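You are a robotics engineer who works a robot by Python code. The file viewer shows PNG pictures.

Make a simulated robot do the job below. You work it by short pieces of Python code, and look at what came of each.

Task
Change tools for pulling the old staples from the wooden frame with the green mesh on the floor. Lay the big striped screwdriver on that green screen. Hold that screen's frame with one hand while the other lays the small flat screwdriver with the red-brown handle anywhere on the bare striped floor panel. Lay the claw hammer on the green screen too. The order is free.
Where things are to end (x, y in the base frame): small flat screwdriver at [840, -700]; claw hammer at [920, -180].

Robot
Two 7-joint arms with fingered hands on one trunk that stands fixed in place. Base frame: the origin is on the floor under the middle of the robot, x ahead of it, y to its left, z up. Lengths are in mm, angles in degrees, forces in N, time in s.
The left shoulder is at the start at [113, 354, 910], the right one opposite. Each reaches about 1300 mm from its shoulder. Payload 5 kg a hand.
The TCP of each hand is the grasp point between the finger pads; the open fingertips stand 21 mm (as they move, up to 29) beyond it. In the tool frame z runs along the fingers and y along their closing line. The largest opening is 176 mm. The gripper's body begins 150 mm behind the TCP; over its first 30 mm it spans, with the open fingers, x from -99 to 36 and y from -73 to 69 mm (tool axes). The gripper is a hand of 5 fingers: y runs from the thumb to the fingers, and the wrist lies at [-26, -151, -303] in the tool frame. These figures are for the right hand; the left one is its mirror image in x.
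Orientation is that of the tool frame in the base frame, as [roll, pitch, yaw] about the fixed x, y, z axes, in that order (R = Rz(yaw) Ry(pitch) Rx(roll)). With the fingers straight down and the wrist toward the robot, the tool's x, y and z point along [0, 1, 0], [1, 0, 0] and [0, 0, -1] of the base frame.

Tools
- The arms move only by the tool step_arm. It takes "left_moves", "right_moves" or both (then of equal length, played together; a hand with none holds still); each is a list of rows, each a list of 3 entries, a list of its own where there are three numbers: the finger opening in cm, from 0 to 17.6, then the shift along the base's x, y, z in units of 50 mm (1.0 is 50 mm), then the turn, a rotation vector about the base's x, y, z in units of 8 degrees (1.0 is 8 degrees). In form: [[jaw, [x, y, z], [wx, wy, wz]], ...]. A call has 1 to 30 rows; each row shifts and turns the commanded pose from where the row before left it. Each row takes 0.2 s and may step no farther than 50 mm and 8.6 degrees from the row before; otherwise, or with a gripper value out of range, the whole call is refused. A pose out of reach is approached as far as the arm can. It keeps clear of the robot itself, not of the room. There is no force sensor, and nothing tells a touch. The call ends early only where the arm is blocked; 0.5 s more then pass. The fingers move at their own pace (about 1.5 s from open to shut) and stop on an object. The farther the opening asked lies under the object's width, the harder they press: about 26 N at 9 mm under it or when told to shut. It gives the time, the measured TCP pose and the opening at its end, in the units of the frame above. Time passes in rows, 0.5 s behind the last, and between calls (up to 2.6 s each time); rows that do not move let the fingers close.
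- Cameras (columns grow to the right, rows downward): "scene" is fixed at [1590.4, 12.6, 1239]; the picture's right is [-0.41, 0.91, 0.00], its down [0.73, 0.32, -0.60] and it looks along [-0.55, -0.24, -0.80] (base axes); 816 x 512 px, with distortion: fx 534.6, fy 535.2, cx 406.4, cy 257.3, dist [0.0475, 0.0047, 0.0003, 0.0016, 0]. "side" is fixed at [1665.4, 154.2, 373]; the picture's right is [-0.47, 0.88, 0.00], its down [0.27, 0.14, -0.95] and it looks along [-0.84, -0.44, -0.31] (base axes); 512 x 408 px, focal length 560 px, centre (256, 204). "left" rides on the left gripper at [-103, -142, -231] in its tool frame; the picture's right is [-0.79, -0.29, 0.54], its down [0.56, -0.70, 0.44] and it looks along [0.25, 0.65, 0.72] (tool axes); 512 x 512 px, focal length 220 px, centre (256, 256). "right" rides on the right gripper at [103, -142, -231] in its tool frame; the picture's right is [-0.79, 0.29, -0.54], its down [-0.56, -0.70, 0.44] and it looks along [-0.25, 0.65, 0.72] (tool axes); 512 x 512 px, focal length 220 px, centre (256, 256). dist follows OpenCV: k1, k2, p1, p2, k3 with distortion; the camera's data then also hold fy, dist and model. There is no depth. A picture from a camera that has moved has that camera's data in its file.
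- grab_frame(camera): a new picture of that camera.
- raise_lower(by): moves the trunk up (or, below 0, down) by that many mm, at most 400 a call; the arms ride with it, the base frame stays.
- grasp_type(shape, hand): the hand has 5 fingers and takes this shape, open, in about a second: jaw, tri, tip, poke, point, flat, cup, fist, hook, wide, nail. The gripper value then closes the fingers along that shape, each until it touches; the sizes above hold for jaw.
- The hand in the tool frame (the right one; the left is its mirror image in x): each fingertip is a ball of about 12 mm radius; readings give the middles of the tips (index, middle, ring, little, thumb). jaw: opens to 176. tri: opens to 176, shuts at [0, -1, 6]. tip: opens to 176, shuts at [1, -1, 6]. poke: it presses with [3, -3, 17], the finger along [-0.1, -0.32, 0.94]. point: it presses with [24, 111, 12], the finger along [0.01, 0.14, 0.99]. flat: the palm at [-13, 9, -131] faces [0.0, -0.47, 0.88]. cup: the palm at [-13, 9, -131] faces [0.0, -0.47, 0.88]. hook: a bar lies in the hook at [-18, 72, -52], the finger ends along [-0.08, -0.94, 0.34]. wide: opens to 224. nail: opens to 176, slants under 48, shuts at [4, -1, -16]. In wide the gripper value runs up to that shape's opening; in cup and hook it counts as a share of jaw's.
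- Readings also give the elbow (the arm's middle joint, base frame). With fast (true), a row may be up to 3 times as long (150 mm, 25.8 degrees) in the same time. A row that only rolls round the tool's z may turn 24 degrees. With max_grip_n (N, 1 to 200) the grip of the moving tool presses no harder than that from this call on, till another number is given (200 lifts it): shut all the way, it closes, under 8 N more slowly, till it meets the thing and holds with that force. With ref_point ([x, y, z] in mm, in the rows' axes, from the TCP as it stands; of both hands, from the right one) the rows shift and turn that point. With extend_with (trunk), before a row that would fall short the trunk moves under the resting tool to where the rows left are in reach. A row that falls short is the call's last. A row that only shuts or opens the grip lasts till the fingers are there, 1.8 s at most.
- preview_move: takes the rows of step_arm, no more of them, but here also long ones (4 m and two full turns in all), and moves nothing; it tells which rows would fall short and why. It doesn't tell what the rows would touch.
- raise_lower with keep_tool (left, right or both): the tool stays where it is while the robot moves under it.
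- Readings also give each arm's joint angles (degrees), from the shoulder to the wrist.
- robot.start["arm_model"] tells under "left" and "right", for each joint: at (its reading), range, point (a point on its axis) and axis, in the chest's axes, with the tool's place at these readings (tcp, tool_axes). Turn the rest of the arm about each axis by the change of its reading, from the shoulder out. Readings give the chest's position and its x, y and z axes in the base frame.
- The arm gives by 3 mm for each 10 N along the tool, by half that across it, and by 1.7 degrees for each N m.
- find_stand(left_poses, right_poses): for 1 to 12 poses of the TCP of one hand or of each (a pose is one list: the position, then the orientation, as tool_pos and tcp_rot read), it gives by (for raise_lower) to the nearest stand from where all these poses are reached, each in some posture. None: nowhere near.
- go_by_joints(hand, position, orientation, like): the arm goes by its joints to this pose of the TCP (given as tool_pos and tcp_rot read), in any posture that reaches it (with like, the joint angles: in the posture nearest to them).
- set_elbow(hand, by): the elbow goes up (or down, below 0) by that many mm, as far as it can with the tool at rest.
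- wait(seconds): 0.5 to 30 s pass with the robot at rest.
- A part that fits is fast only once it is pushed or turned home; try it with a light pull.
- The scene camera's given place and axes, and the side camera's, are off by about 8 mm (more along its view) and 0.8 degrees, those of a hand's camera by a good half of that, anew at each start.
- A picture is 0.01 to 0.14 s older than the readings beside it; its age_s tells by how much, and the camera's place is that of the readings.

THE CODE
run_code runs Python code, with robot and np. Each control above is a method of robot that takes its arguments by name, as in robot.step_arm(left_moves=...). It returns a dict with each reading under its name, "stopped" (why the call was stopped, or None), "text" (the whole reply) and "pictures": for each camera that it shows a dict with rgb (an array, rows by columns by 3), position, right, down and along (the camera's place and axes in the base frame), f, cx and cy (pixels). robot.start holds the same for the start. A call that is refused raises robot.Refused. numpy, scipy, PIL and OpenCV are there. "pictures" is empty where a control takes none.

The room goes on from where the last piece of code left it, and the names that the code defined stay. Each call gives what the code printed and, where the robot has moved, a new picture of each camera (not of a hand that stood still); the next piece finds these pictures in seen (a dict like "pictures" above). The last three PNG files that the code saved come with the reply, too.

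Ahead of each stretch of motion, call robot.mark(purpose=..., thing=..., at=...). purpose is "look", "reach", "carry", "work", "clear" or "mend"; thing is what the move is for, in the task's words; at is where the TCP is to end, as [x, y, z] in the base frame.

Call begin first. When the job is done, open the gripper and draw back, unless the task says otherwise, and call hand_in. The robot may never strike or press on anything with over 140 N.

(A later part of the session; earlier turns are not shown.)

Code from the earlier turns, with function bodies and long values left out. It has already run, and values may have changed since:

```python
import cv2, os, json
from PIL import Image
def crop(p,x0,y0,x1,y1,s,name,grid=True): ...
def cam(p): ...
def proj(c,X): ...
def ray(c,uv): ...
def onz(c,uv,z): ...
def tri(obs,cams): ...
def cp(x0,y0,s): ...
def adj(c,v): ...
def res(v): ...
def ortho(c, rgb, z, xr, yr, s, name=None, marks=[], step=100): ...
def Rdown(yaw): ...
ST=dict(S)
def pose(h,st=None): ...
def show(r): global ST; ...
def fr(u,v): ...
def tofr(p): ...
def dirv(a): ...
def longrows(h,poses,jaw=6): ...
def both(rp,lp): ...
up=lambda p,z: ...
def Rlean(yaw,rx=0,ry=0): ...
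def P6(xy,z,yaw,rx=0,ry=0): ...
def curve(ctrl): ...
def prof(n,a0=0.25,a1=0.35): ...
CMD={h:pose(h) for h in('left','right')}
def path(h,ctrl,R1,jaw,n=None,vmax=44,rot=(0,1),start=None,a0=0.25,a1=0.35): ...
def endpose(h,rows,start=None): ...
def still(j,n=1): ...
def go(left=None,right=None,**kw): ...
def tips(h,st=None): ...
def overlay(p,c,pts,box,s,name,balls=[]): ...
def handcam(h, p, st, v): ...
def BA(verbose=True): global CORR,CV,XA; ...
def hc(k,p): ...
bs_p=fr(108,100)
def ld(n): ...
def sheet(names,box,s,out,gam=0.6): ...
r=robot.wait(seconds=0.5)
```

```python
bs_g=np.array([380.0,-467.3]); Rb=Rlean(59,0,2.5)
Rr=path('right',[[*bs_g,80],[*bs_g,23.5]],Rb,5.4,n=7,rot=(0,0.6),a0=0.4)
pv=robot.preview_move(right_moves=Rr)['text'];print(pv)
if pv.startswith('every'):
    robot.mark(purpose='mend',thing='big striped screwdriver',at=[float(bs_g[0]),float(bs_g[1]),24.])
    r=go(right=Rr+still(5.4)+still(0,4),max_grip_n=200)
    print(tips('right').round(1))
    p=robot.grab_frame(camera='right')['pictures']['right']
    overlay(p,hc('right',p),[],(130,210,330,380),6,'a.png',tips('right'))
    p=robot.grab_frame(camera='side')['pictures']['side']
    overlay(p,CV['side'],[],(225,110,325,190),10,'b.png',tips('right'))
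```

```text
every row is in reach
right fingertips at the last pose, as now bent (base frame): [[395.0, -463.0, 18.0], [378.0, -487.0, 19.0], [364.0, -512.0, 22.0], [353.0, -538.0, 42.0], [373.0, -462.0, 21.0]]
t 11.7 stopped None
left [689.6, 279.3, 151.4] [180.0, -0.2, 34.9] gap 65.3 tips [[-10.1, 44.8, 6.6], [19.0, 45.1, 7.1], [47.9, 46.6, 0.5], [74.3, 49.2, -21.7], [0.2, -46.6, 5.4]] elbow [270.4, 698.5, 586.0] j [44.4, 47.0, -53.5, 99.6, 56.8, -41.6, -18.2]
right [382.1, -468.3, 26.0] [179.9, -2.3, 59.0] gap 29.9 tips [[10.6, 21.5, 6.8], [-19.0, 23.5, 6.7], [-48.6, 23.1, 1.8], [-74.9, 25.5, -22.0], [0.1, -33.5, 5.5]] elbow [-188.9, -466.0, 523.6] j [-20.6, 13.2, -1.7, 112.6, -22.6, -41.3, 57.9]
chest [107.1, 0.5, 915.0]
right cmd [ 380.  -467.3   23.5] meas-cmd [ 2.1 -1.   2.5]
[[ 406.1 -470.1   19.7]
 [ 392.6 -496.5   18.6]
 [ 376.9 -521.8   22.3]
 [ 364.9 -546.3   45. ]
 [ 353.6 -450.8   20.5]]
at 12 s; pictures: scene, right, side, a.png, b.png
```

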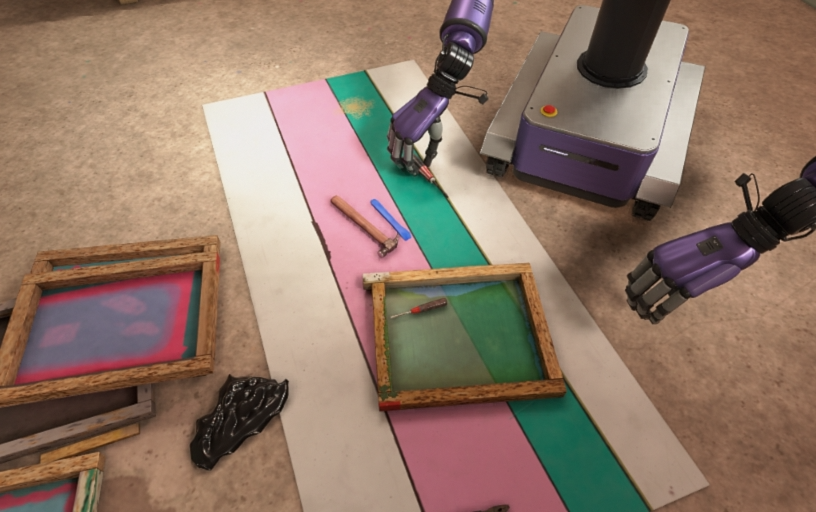

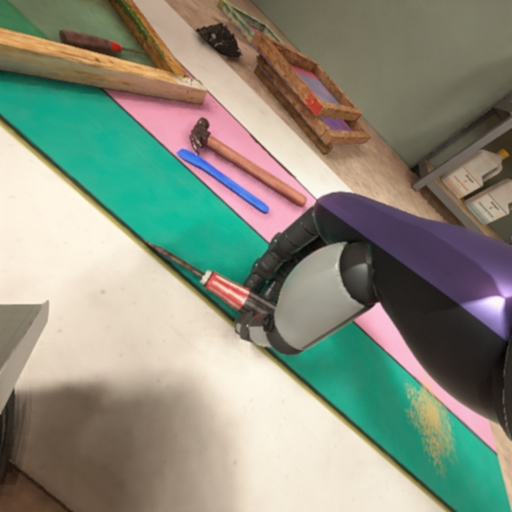

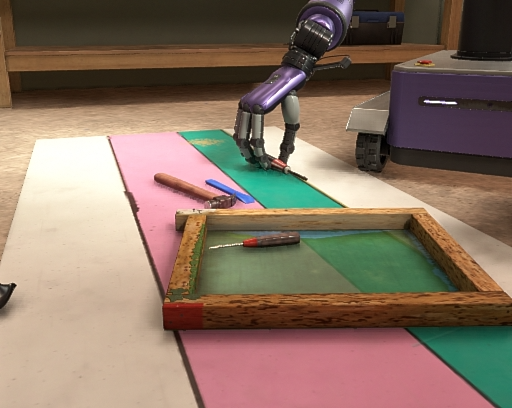

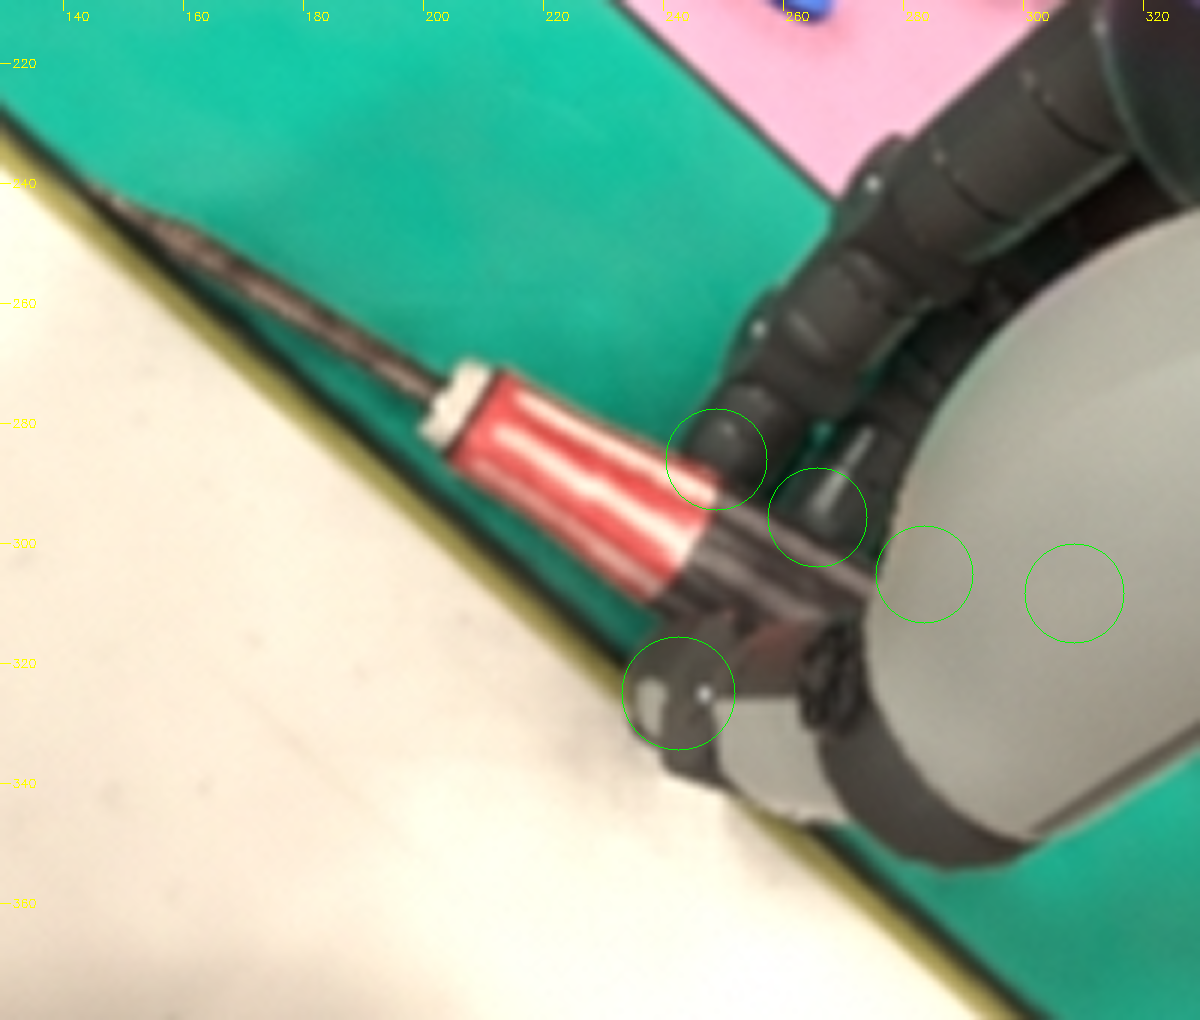

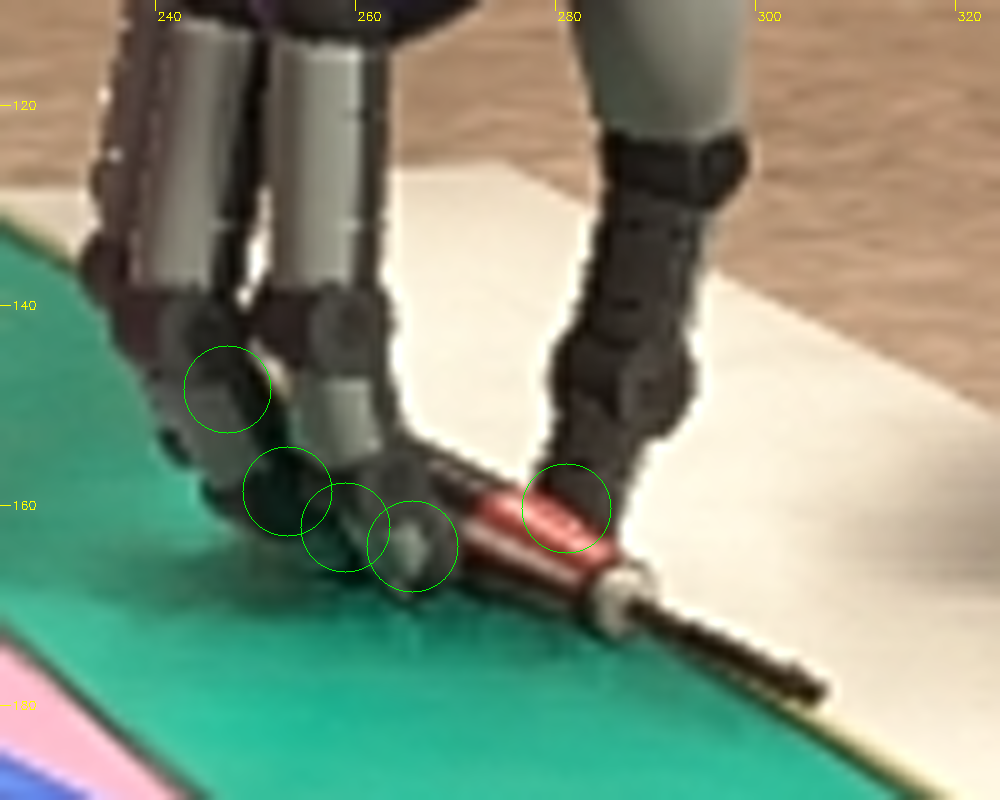

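```python
fs=sorted(os.listdir('pics'));last=[f for f in fs if f.endswith('scene.png')][-1][:3];prev=[f for f in fs if f.endswith('scene.png')][-2][:3];print(last,prev)
sheet([prev+'_side','055_side','058_side',last+'_side'],(240,130,305,180),10,'a.png')
sheet([prev+'_scene','055_scene','058_scene',last+'_scene'],(390,140,450,185),11,'b.png')
P4={k:dict(v) for k,v in seen.items()}; ST4=dict(ST)
ortho(hc('right',P4['right']),P4['right']['rgb'],18,(300,500),(-560,-290),4,'c.png',[(*t[:2],12) for t in tips('right')],step=50)
```

```text
071 066
at 12 s; pictures: a.png, b.png, c.png
```

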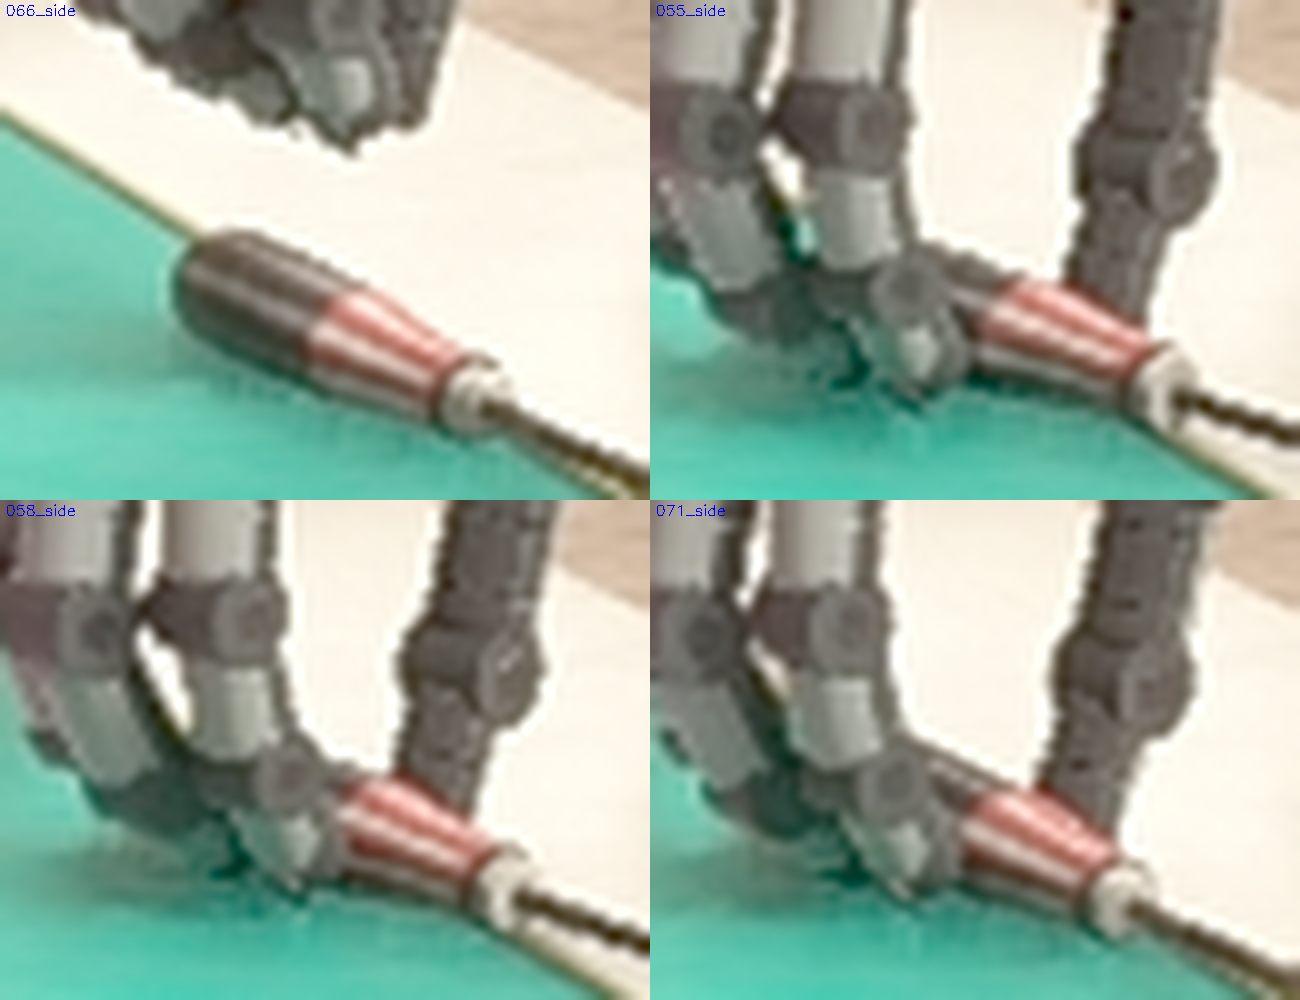

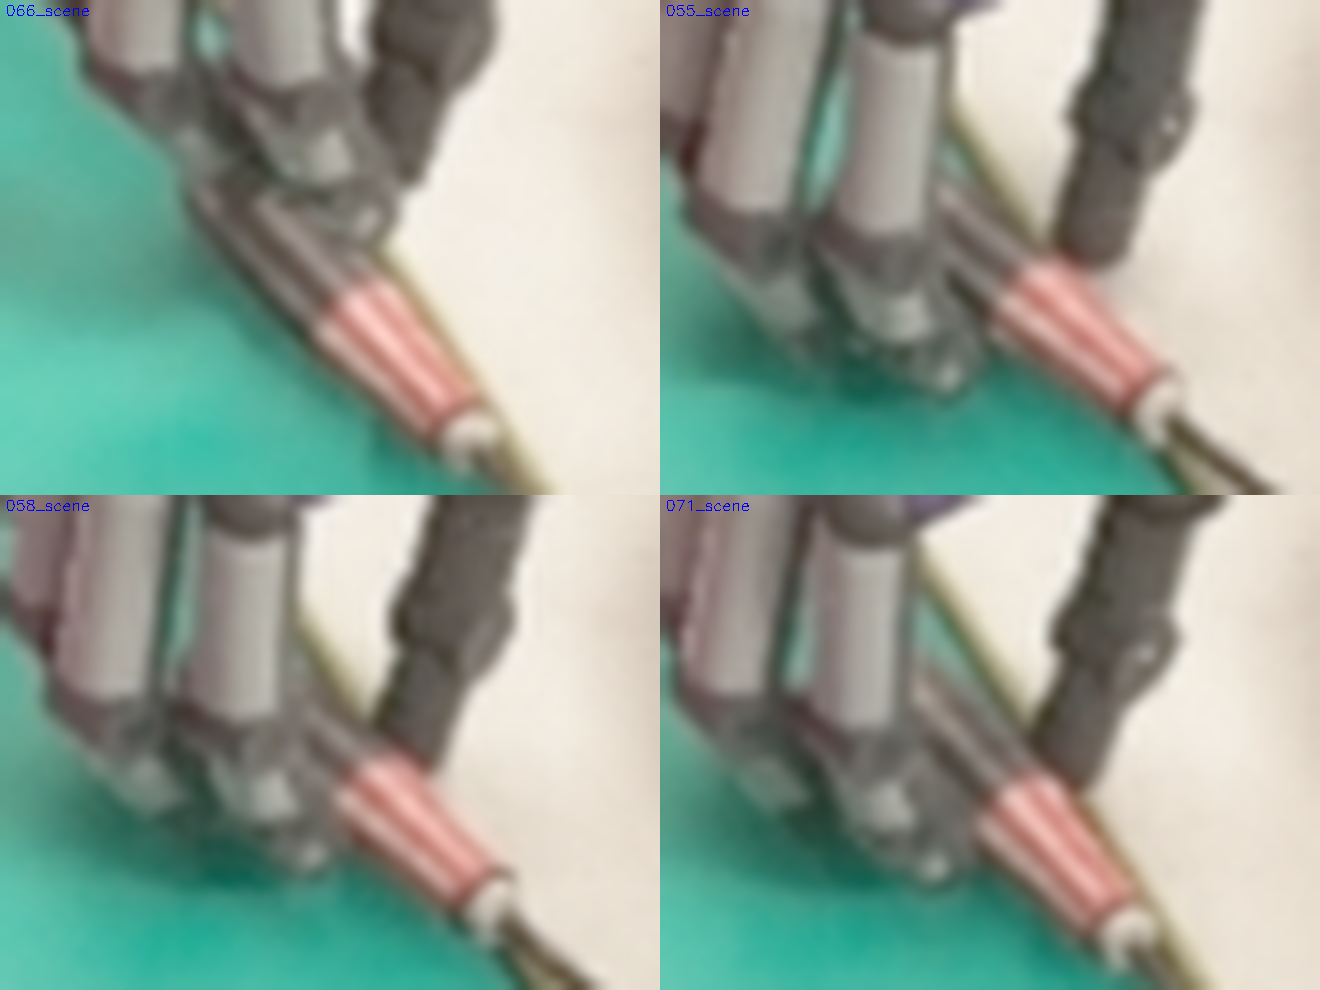

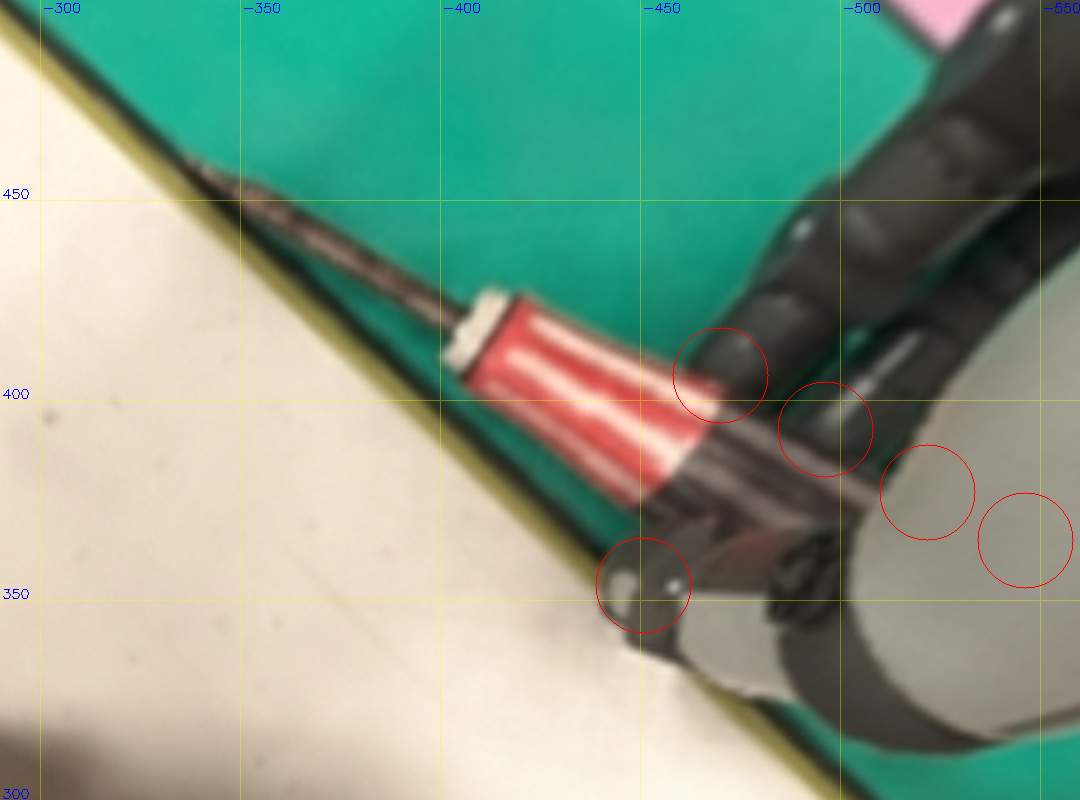

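```python
r=go(right=[[0,[0,0,2.4/50],[0,0,0]]]+still(0,4))
print(tips('right').round(1))
p=robot.grab_frame(camera='right')['pictures']['right']
ortho(hc('right',p),p['rgb'],20,(300,500),(-560,-290),4,'c.png',[(*t[:2],12) for t in tips('right')],step=50)
p=robot.grab_frame(camera='side')['pictures']['side']
overlay(p,CV['side'],[],(235,125,315,190),12,'b.png',tips('right'))
```

```text
t 13.5 stopped None
left [689.7, 279.3, 151.5] [180.0, -0.2, 34.9] gap 65.3 tips [[-10.1, 44.8, 6.6], [19.0, 45.1, 7.1], [47.9, 46.6, 0.5], [74.3, 49.2, -21.7], [0.2, -46.6, 5.4]] elbow [270.4, 698.5, 586.0] j [44.4, 47.0, -53.5, 99.6, 56.8, -41.6, -18.2]
right [381.7, -466.5, 27.3] [179.9, -2.3, 59.0] gap 26.2 tips [[9.6, 22.1, 6.6], [-20.0, 22.4, 6.1], [-48.0, 21.0, -0.6], [-75.2, 20.4, -21.8], [1.3, -28.8, 5.2]] elbow [-189.5, -464.5, 528.9] j [-20.8, 13.2, -1.6, 112.9, -22.5, -41.4, 57.8]
chest [107.2, 0.4, 915.0]
right cmd [ 380.  -467.3   25.9] meas-cmd [1.7 0.8 1.4]
[[ 405.7 -469.4   21.1]
 [ 390.7 -495.    20.4]
 [ 375.  -518.4   26. ]
 [ 360.  -542.1   46.1]
 [ 357.8 -450.4   22.1]]
at 13 s; pictures: scene, right, side, c.png, b.png
```

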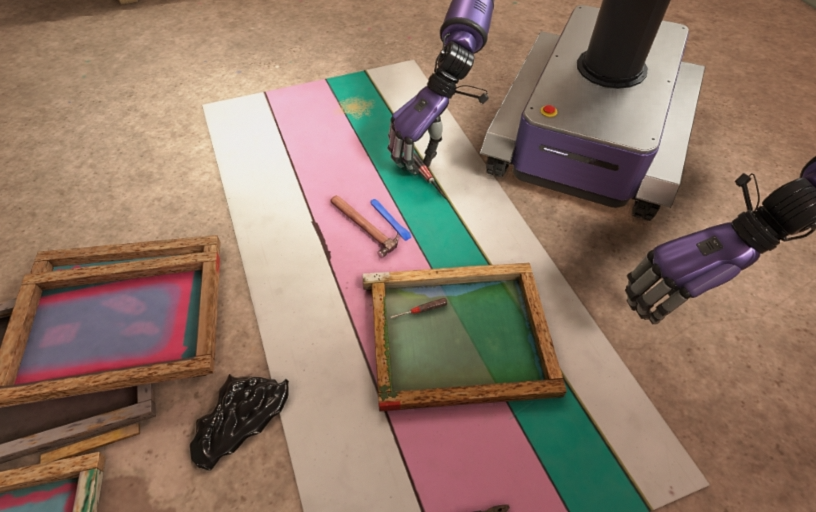

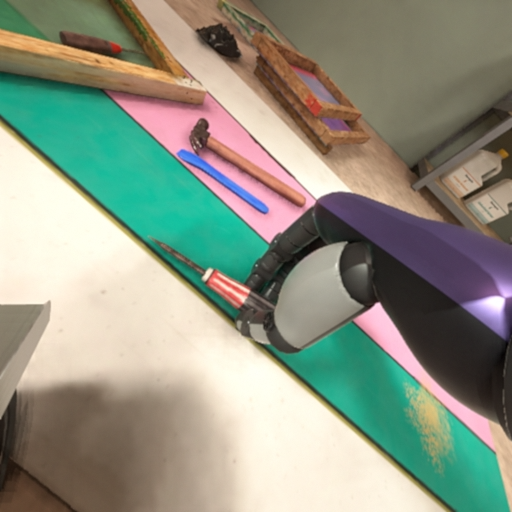

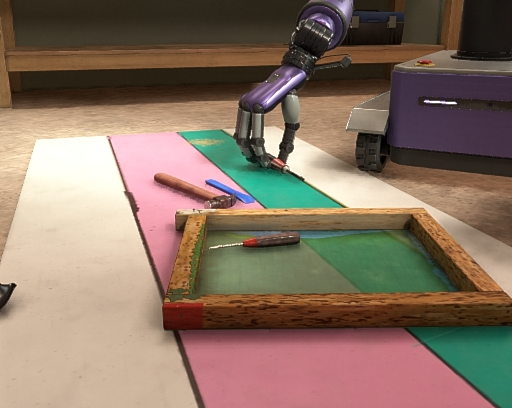

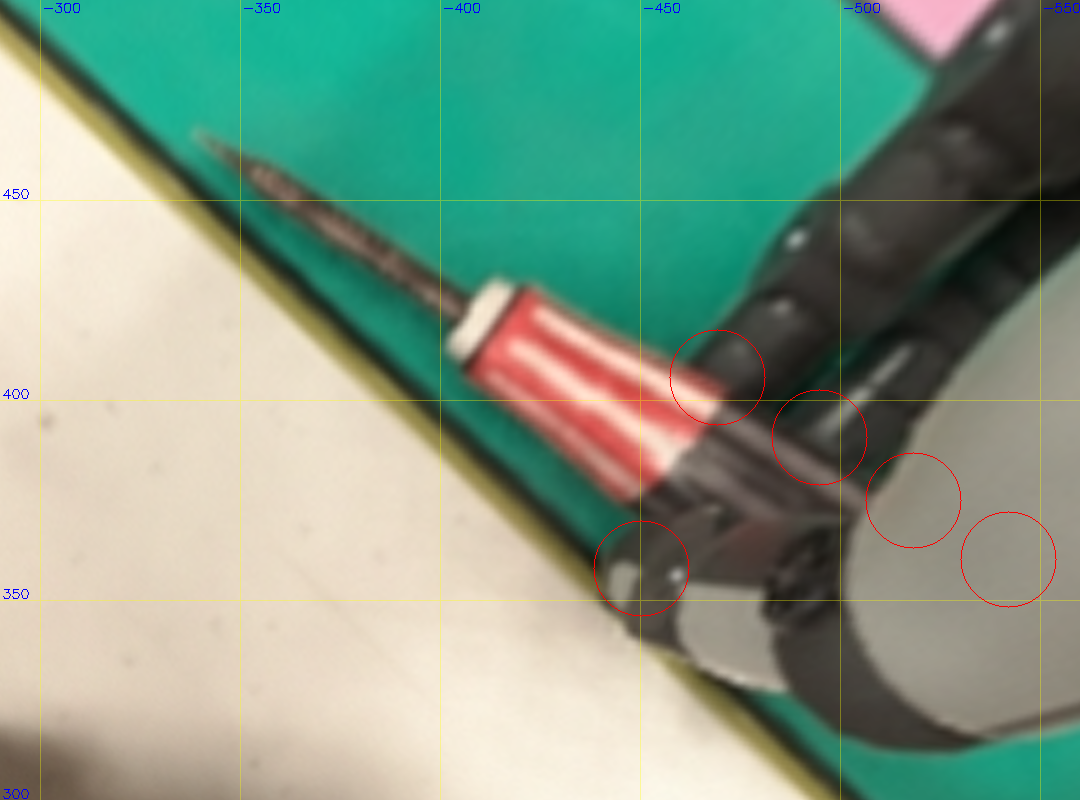

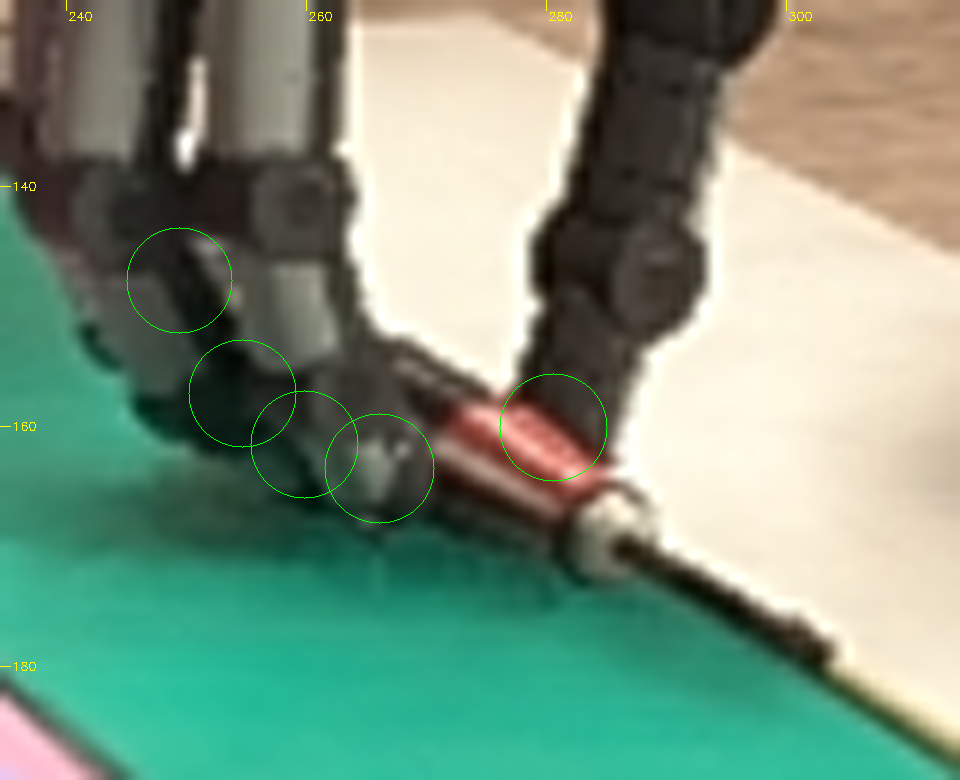

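```python
robot.mark(purpose='carry',thing='big striped screwdriver',at=[float(bs_p[0]),float(bs_p[1]),28.])
r=go(right=[[0,[0,0,d/50],[0,0,0]] for d in(3,5,8,8,8)])
print(tips('right').round(1))
p=robot.grab_frame(camera='right')['pictures']['right']
overlay(p,hc('right',p),[],(130,210,330,380),6,'a.png',tips('right'))
p=robot.grab_frame(camera='side')['pictures']['side']
overlay(p,CV['side'],[],(235,115,325,190),11,'b.png',tips('right'))
```

```text
t 14.9 stopped None
left [689.6, 279.3, 151.5] [180.0, -0.2, 34.9] gap 65.3 tips [[-10.1, 44.8, 6.6], [19.0, 45.1, 7.1], [47.9, 46.6, 0.5], [74.3, 49.2, -21.7], [0.2, -46.6, 5.4]] elbow [271.8, 697.4, 581.0] j [44.4, 47.0, -53.5, 99.6, 56.8, -41.6, -18.2]
right [380.0, -466.8, 60.2] [179.9, -2.3, 59.0] gap 26.2 tips [[9.6, 22.1, 6.6], [-20.0, 22.4, 6.1], [-47.9, 21.7, 0.0], [-75.2, 20.4, -21.8], [1.3, -28.8, 5.2]] elbow [-199.5, -477.5, 538.8] j [-22.5, 14.5, -1.5, 117.7, -21.1, -44.7, 57.1]
chest [107.3, 0.3, 914.7]
right cmd [ 380.  -467.3   57.9] meas-cmd [0.  0.5 2.3]
[[ 404.  -469.7   54. ]
 [ 389.  -495.3   53.3]
 [ 373.9 -519.    58.3]
 [ 358.3 -542.4   79. ]
 [ 356.1 -450.7   55. ]]
at 15 s; pictures: scene, right, side, a.png, b.png
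```

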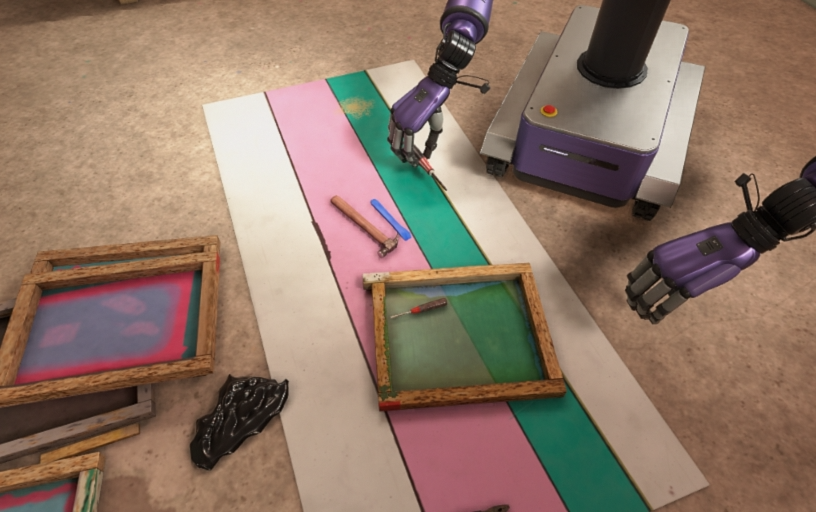

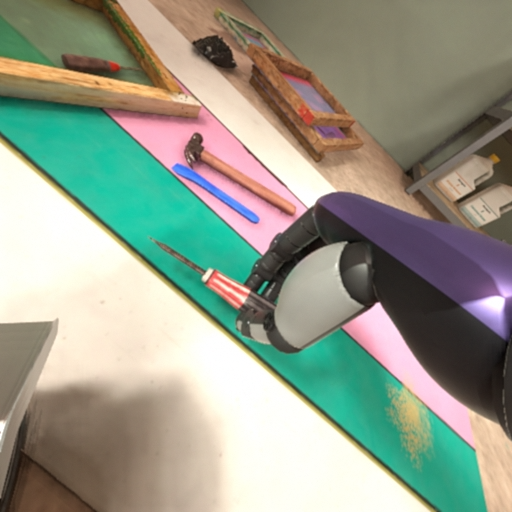

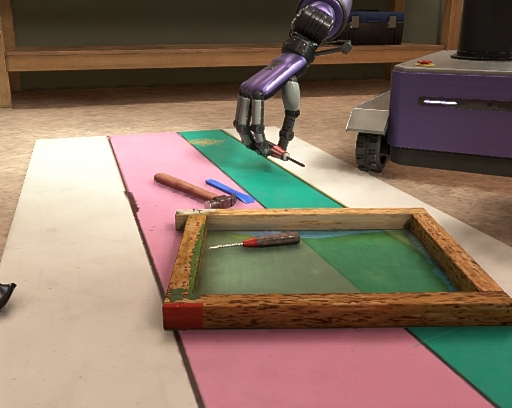

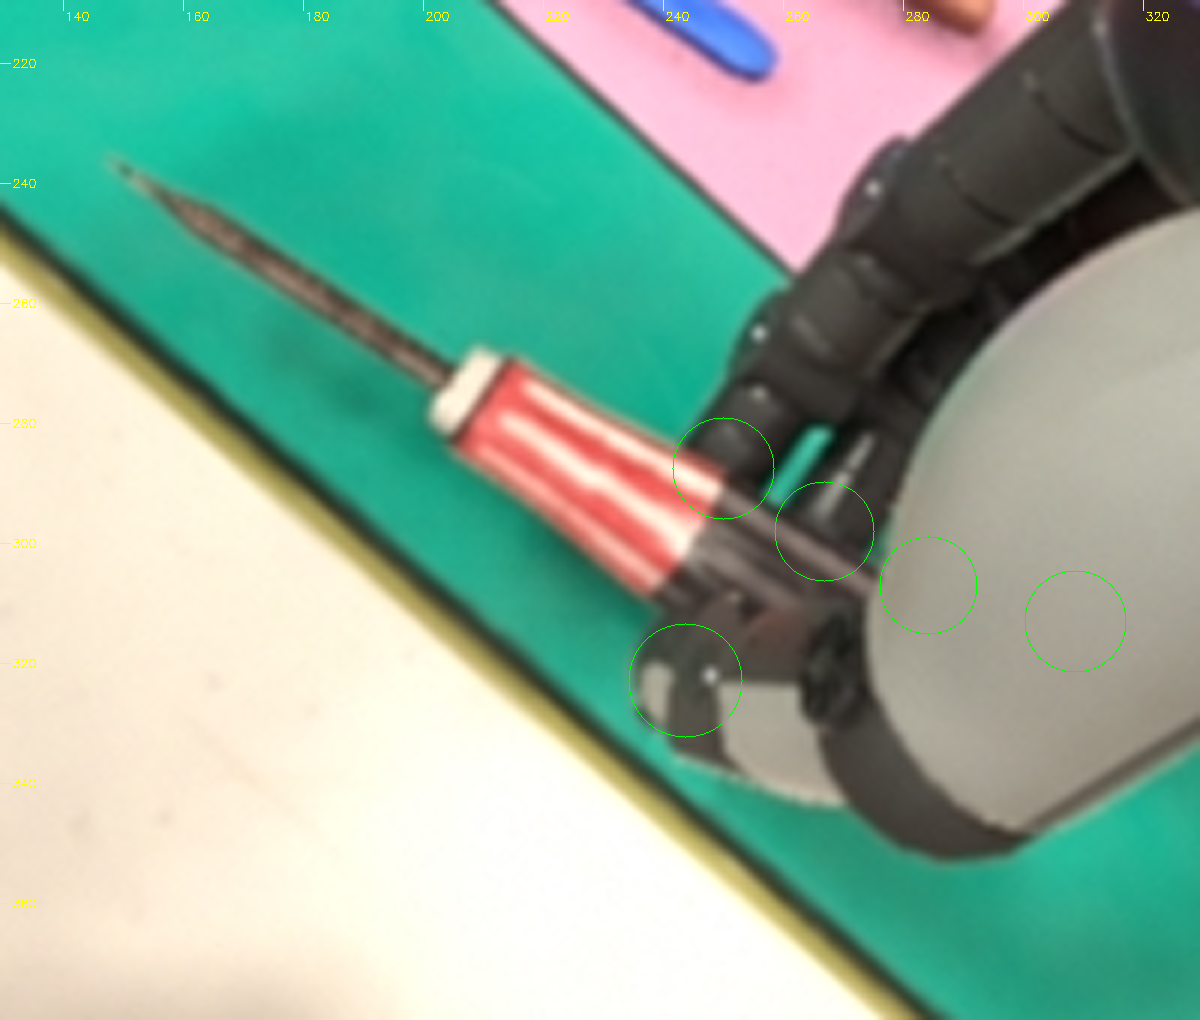

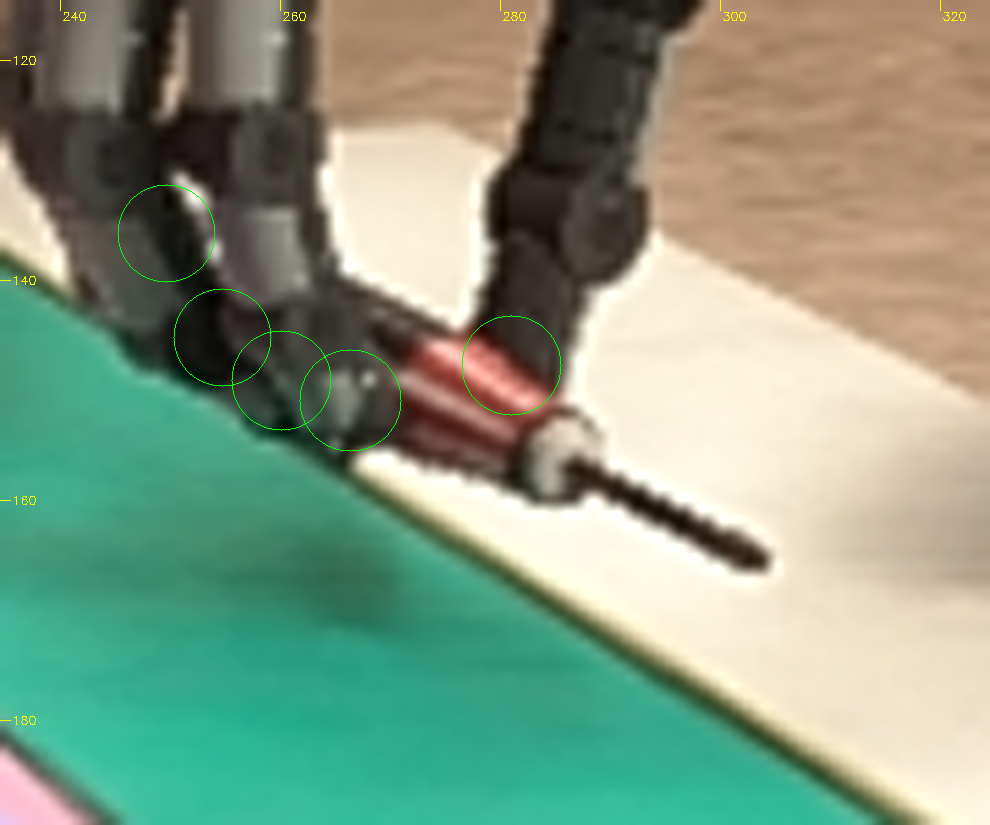

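```python
p0=CMD['right'][0]; Rb2=Rlean(62,0,2.5)
Rr=path('right',[p0+[20,12,50],[600,-270,125],[*(bs_p-[15,15]),110],[*bs_p,58]],Rb2,0,vmax=40,a0=0.3,a1=0.4)
print(len(Rr))
pv=robot.preview_move(right_moves=Rr+[[0,[0,0,-32/50],[0,0,0]]])['text'];print(pv)
if pv.startswith('every'):
    r=go(right=Rr)
    p=robot.grab_frame(camera='right')['pictures']['right']
    overlay(p,hc('right',p),[],(100,150,380,400),4,'a.png',tips('right'))
```

```text
22
every row is in reach
right fingertips at the last pose, as now bent (base frame): [[841.0, -83.0, 21.0], [828.0, -110.0, 20.0], [814.0, -135.0, 25.0], [800.0, -159.0, 46.0], [792.0, -67.0, 22.0]]
t 19.7 stopped None
left [689.7, 279.4, 151.5] [180.0, -0.2, 34.9] gap 65.3 tips [[-10.1, 44.8, 6.6], [19.0, 45.1, 7.1], [47.9, 46.6, 0.5], [74.3, 49.2, -21.7], [0.2, -46.6, 5.4]] elbow [270.9, 703.2, 586.2] j [44.3, 47.0, -53.6, 99.5, 56.8, -41.6, -18.2]
right [815.8, -82.6, 58.4] [-179.9, -2.5, 61.8] gap 25.2 tips [[11.2, 21.7, 6.7], [-20.0, 22.4, 6.1], [-47.9, 21.7, 0.0], [-75.2, 20.4, -21.8], [0.6, -30.8, 5.0]] elbow [300.9, -331.0, 450.0] j [41.2, 0.0, -42.5, 70.0, -22.7, -70.1, 76.8]
chest [107.4, 0.4, 915.5]
right cmd [815.8 -82.9  58. ] meas-cmd [-0.   0.3  0.4]
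at 20 s; pictures: scene, right, side, a.png
```

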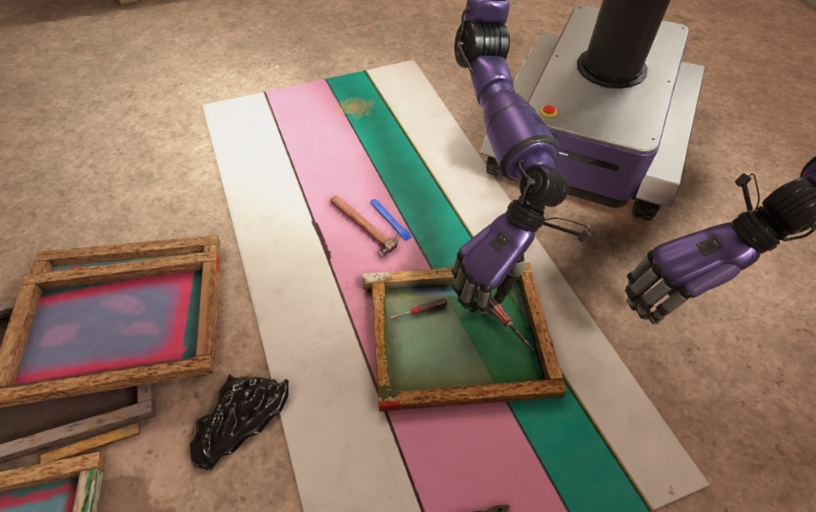

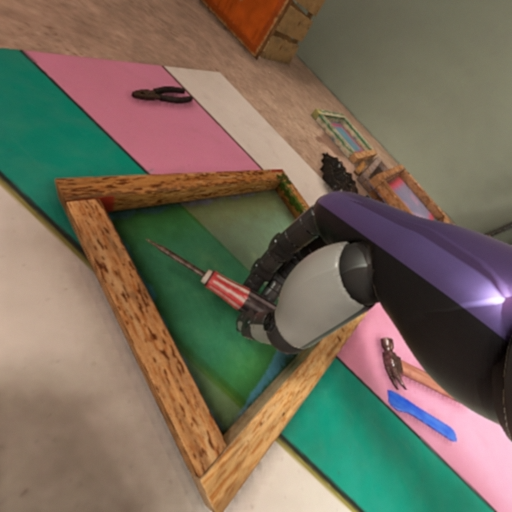

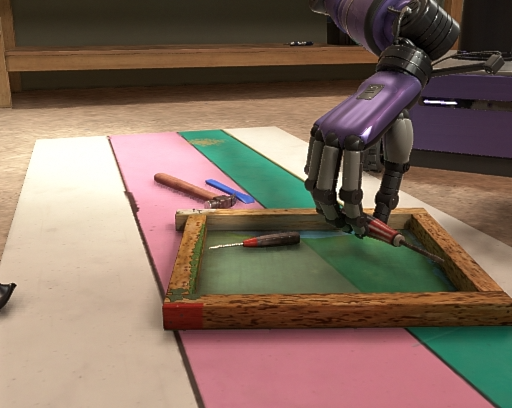

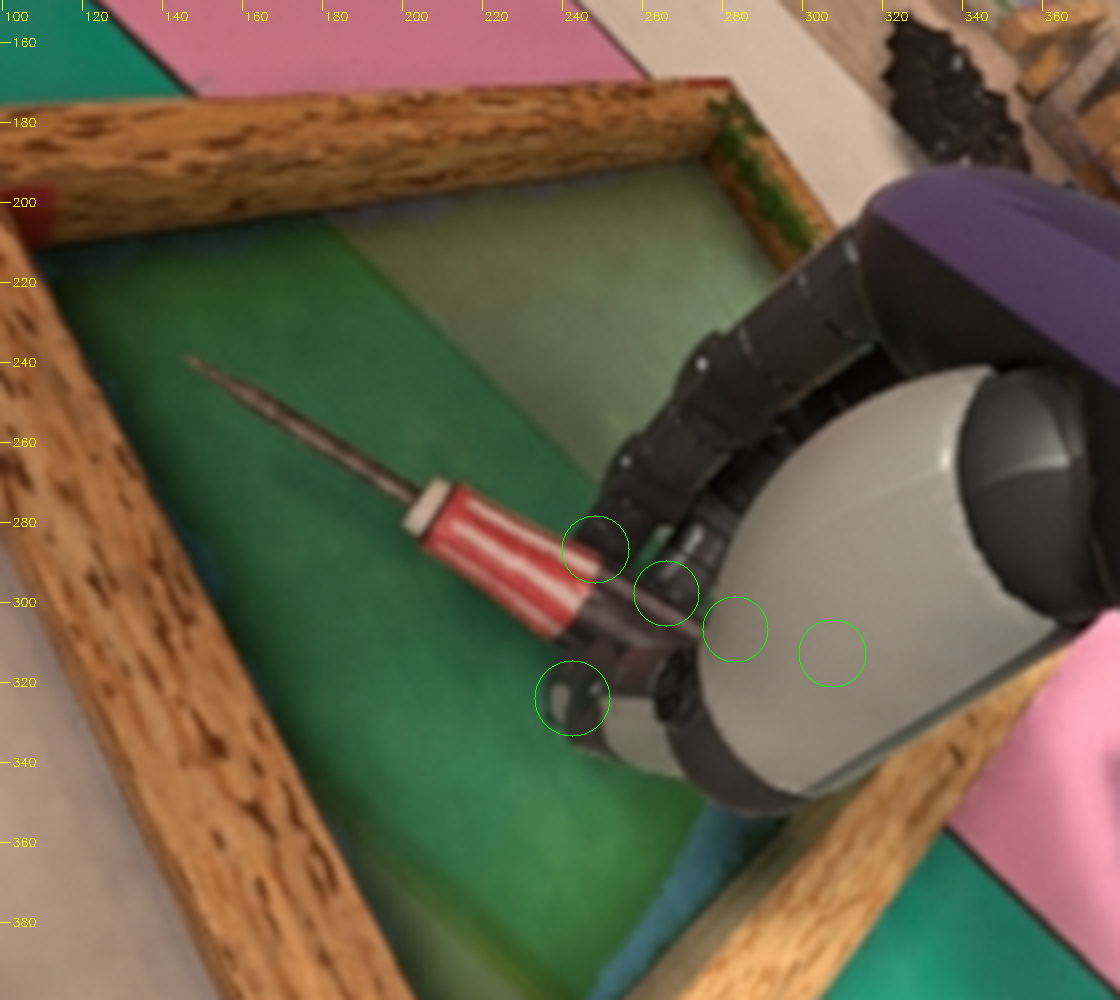

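```python
P5={k:dict(v) for k,v in seen.items()}; ST5=dict(ST)
crop(P5['right'],40,160,300,512,3,'a.png')
crop(P5['side'],300,180,512,340,6,'b.png')
crop(P5['scene'],440,250,580,410,6,'c.png')
```

```text
at 20 s; pictures: a.png, b.png, c.png
```

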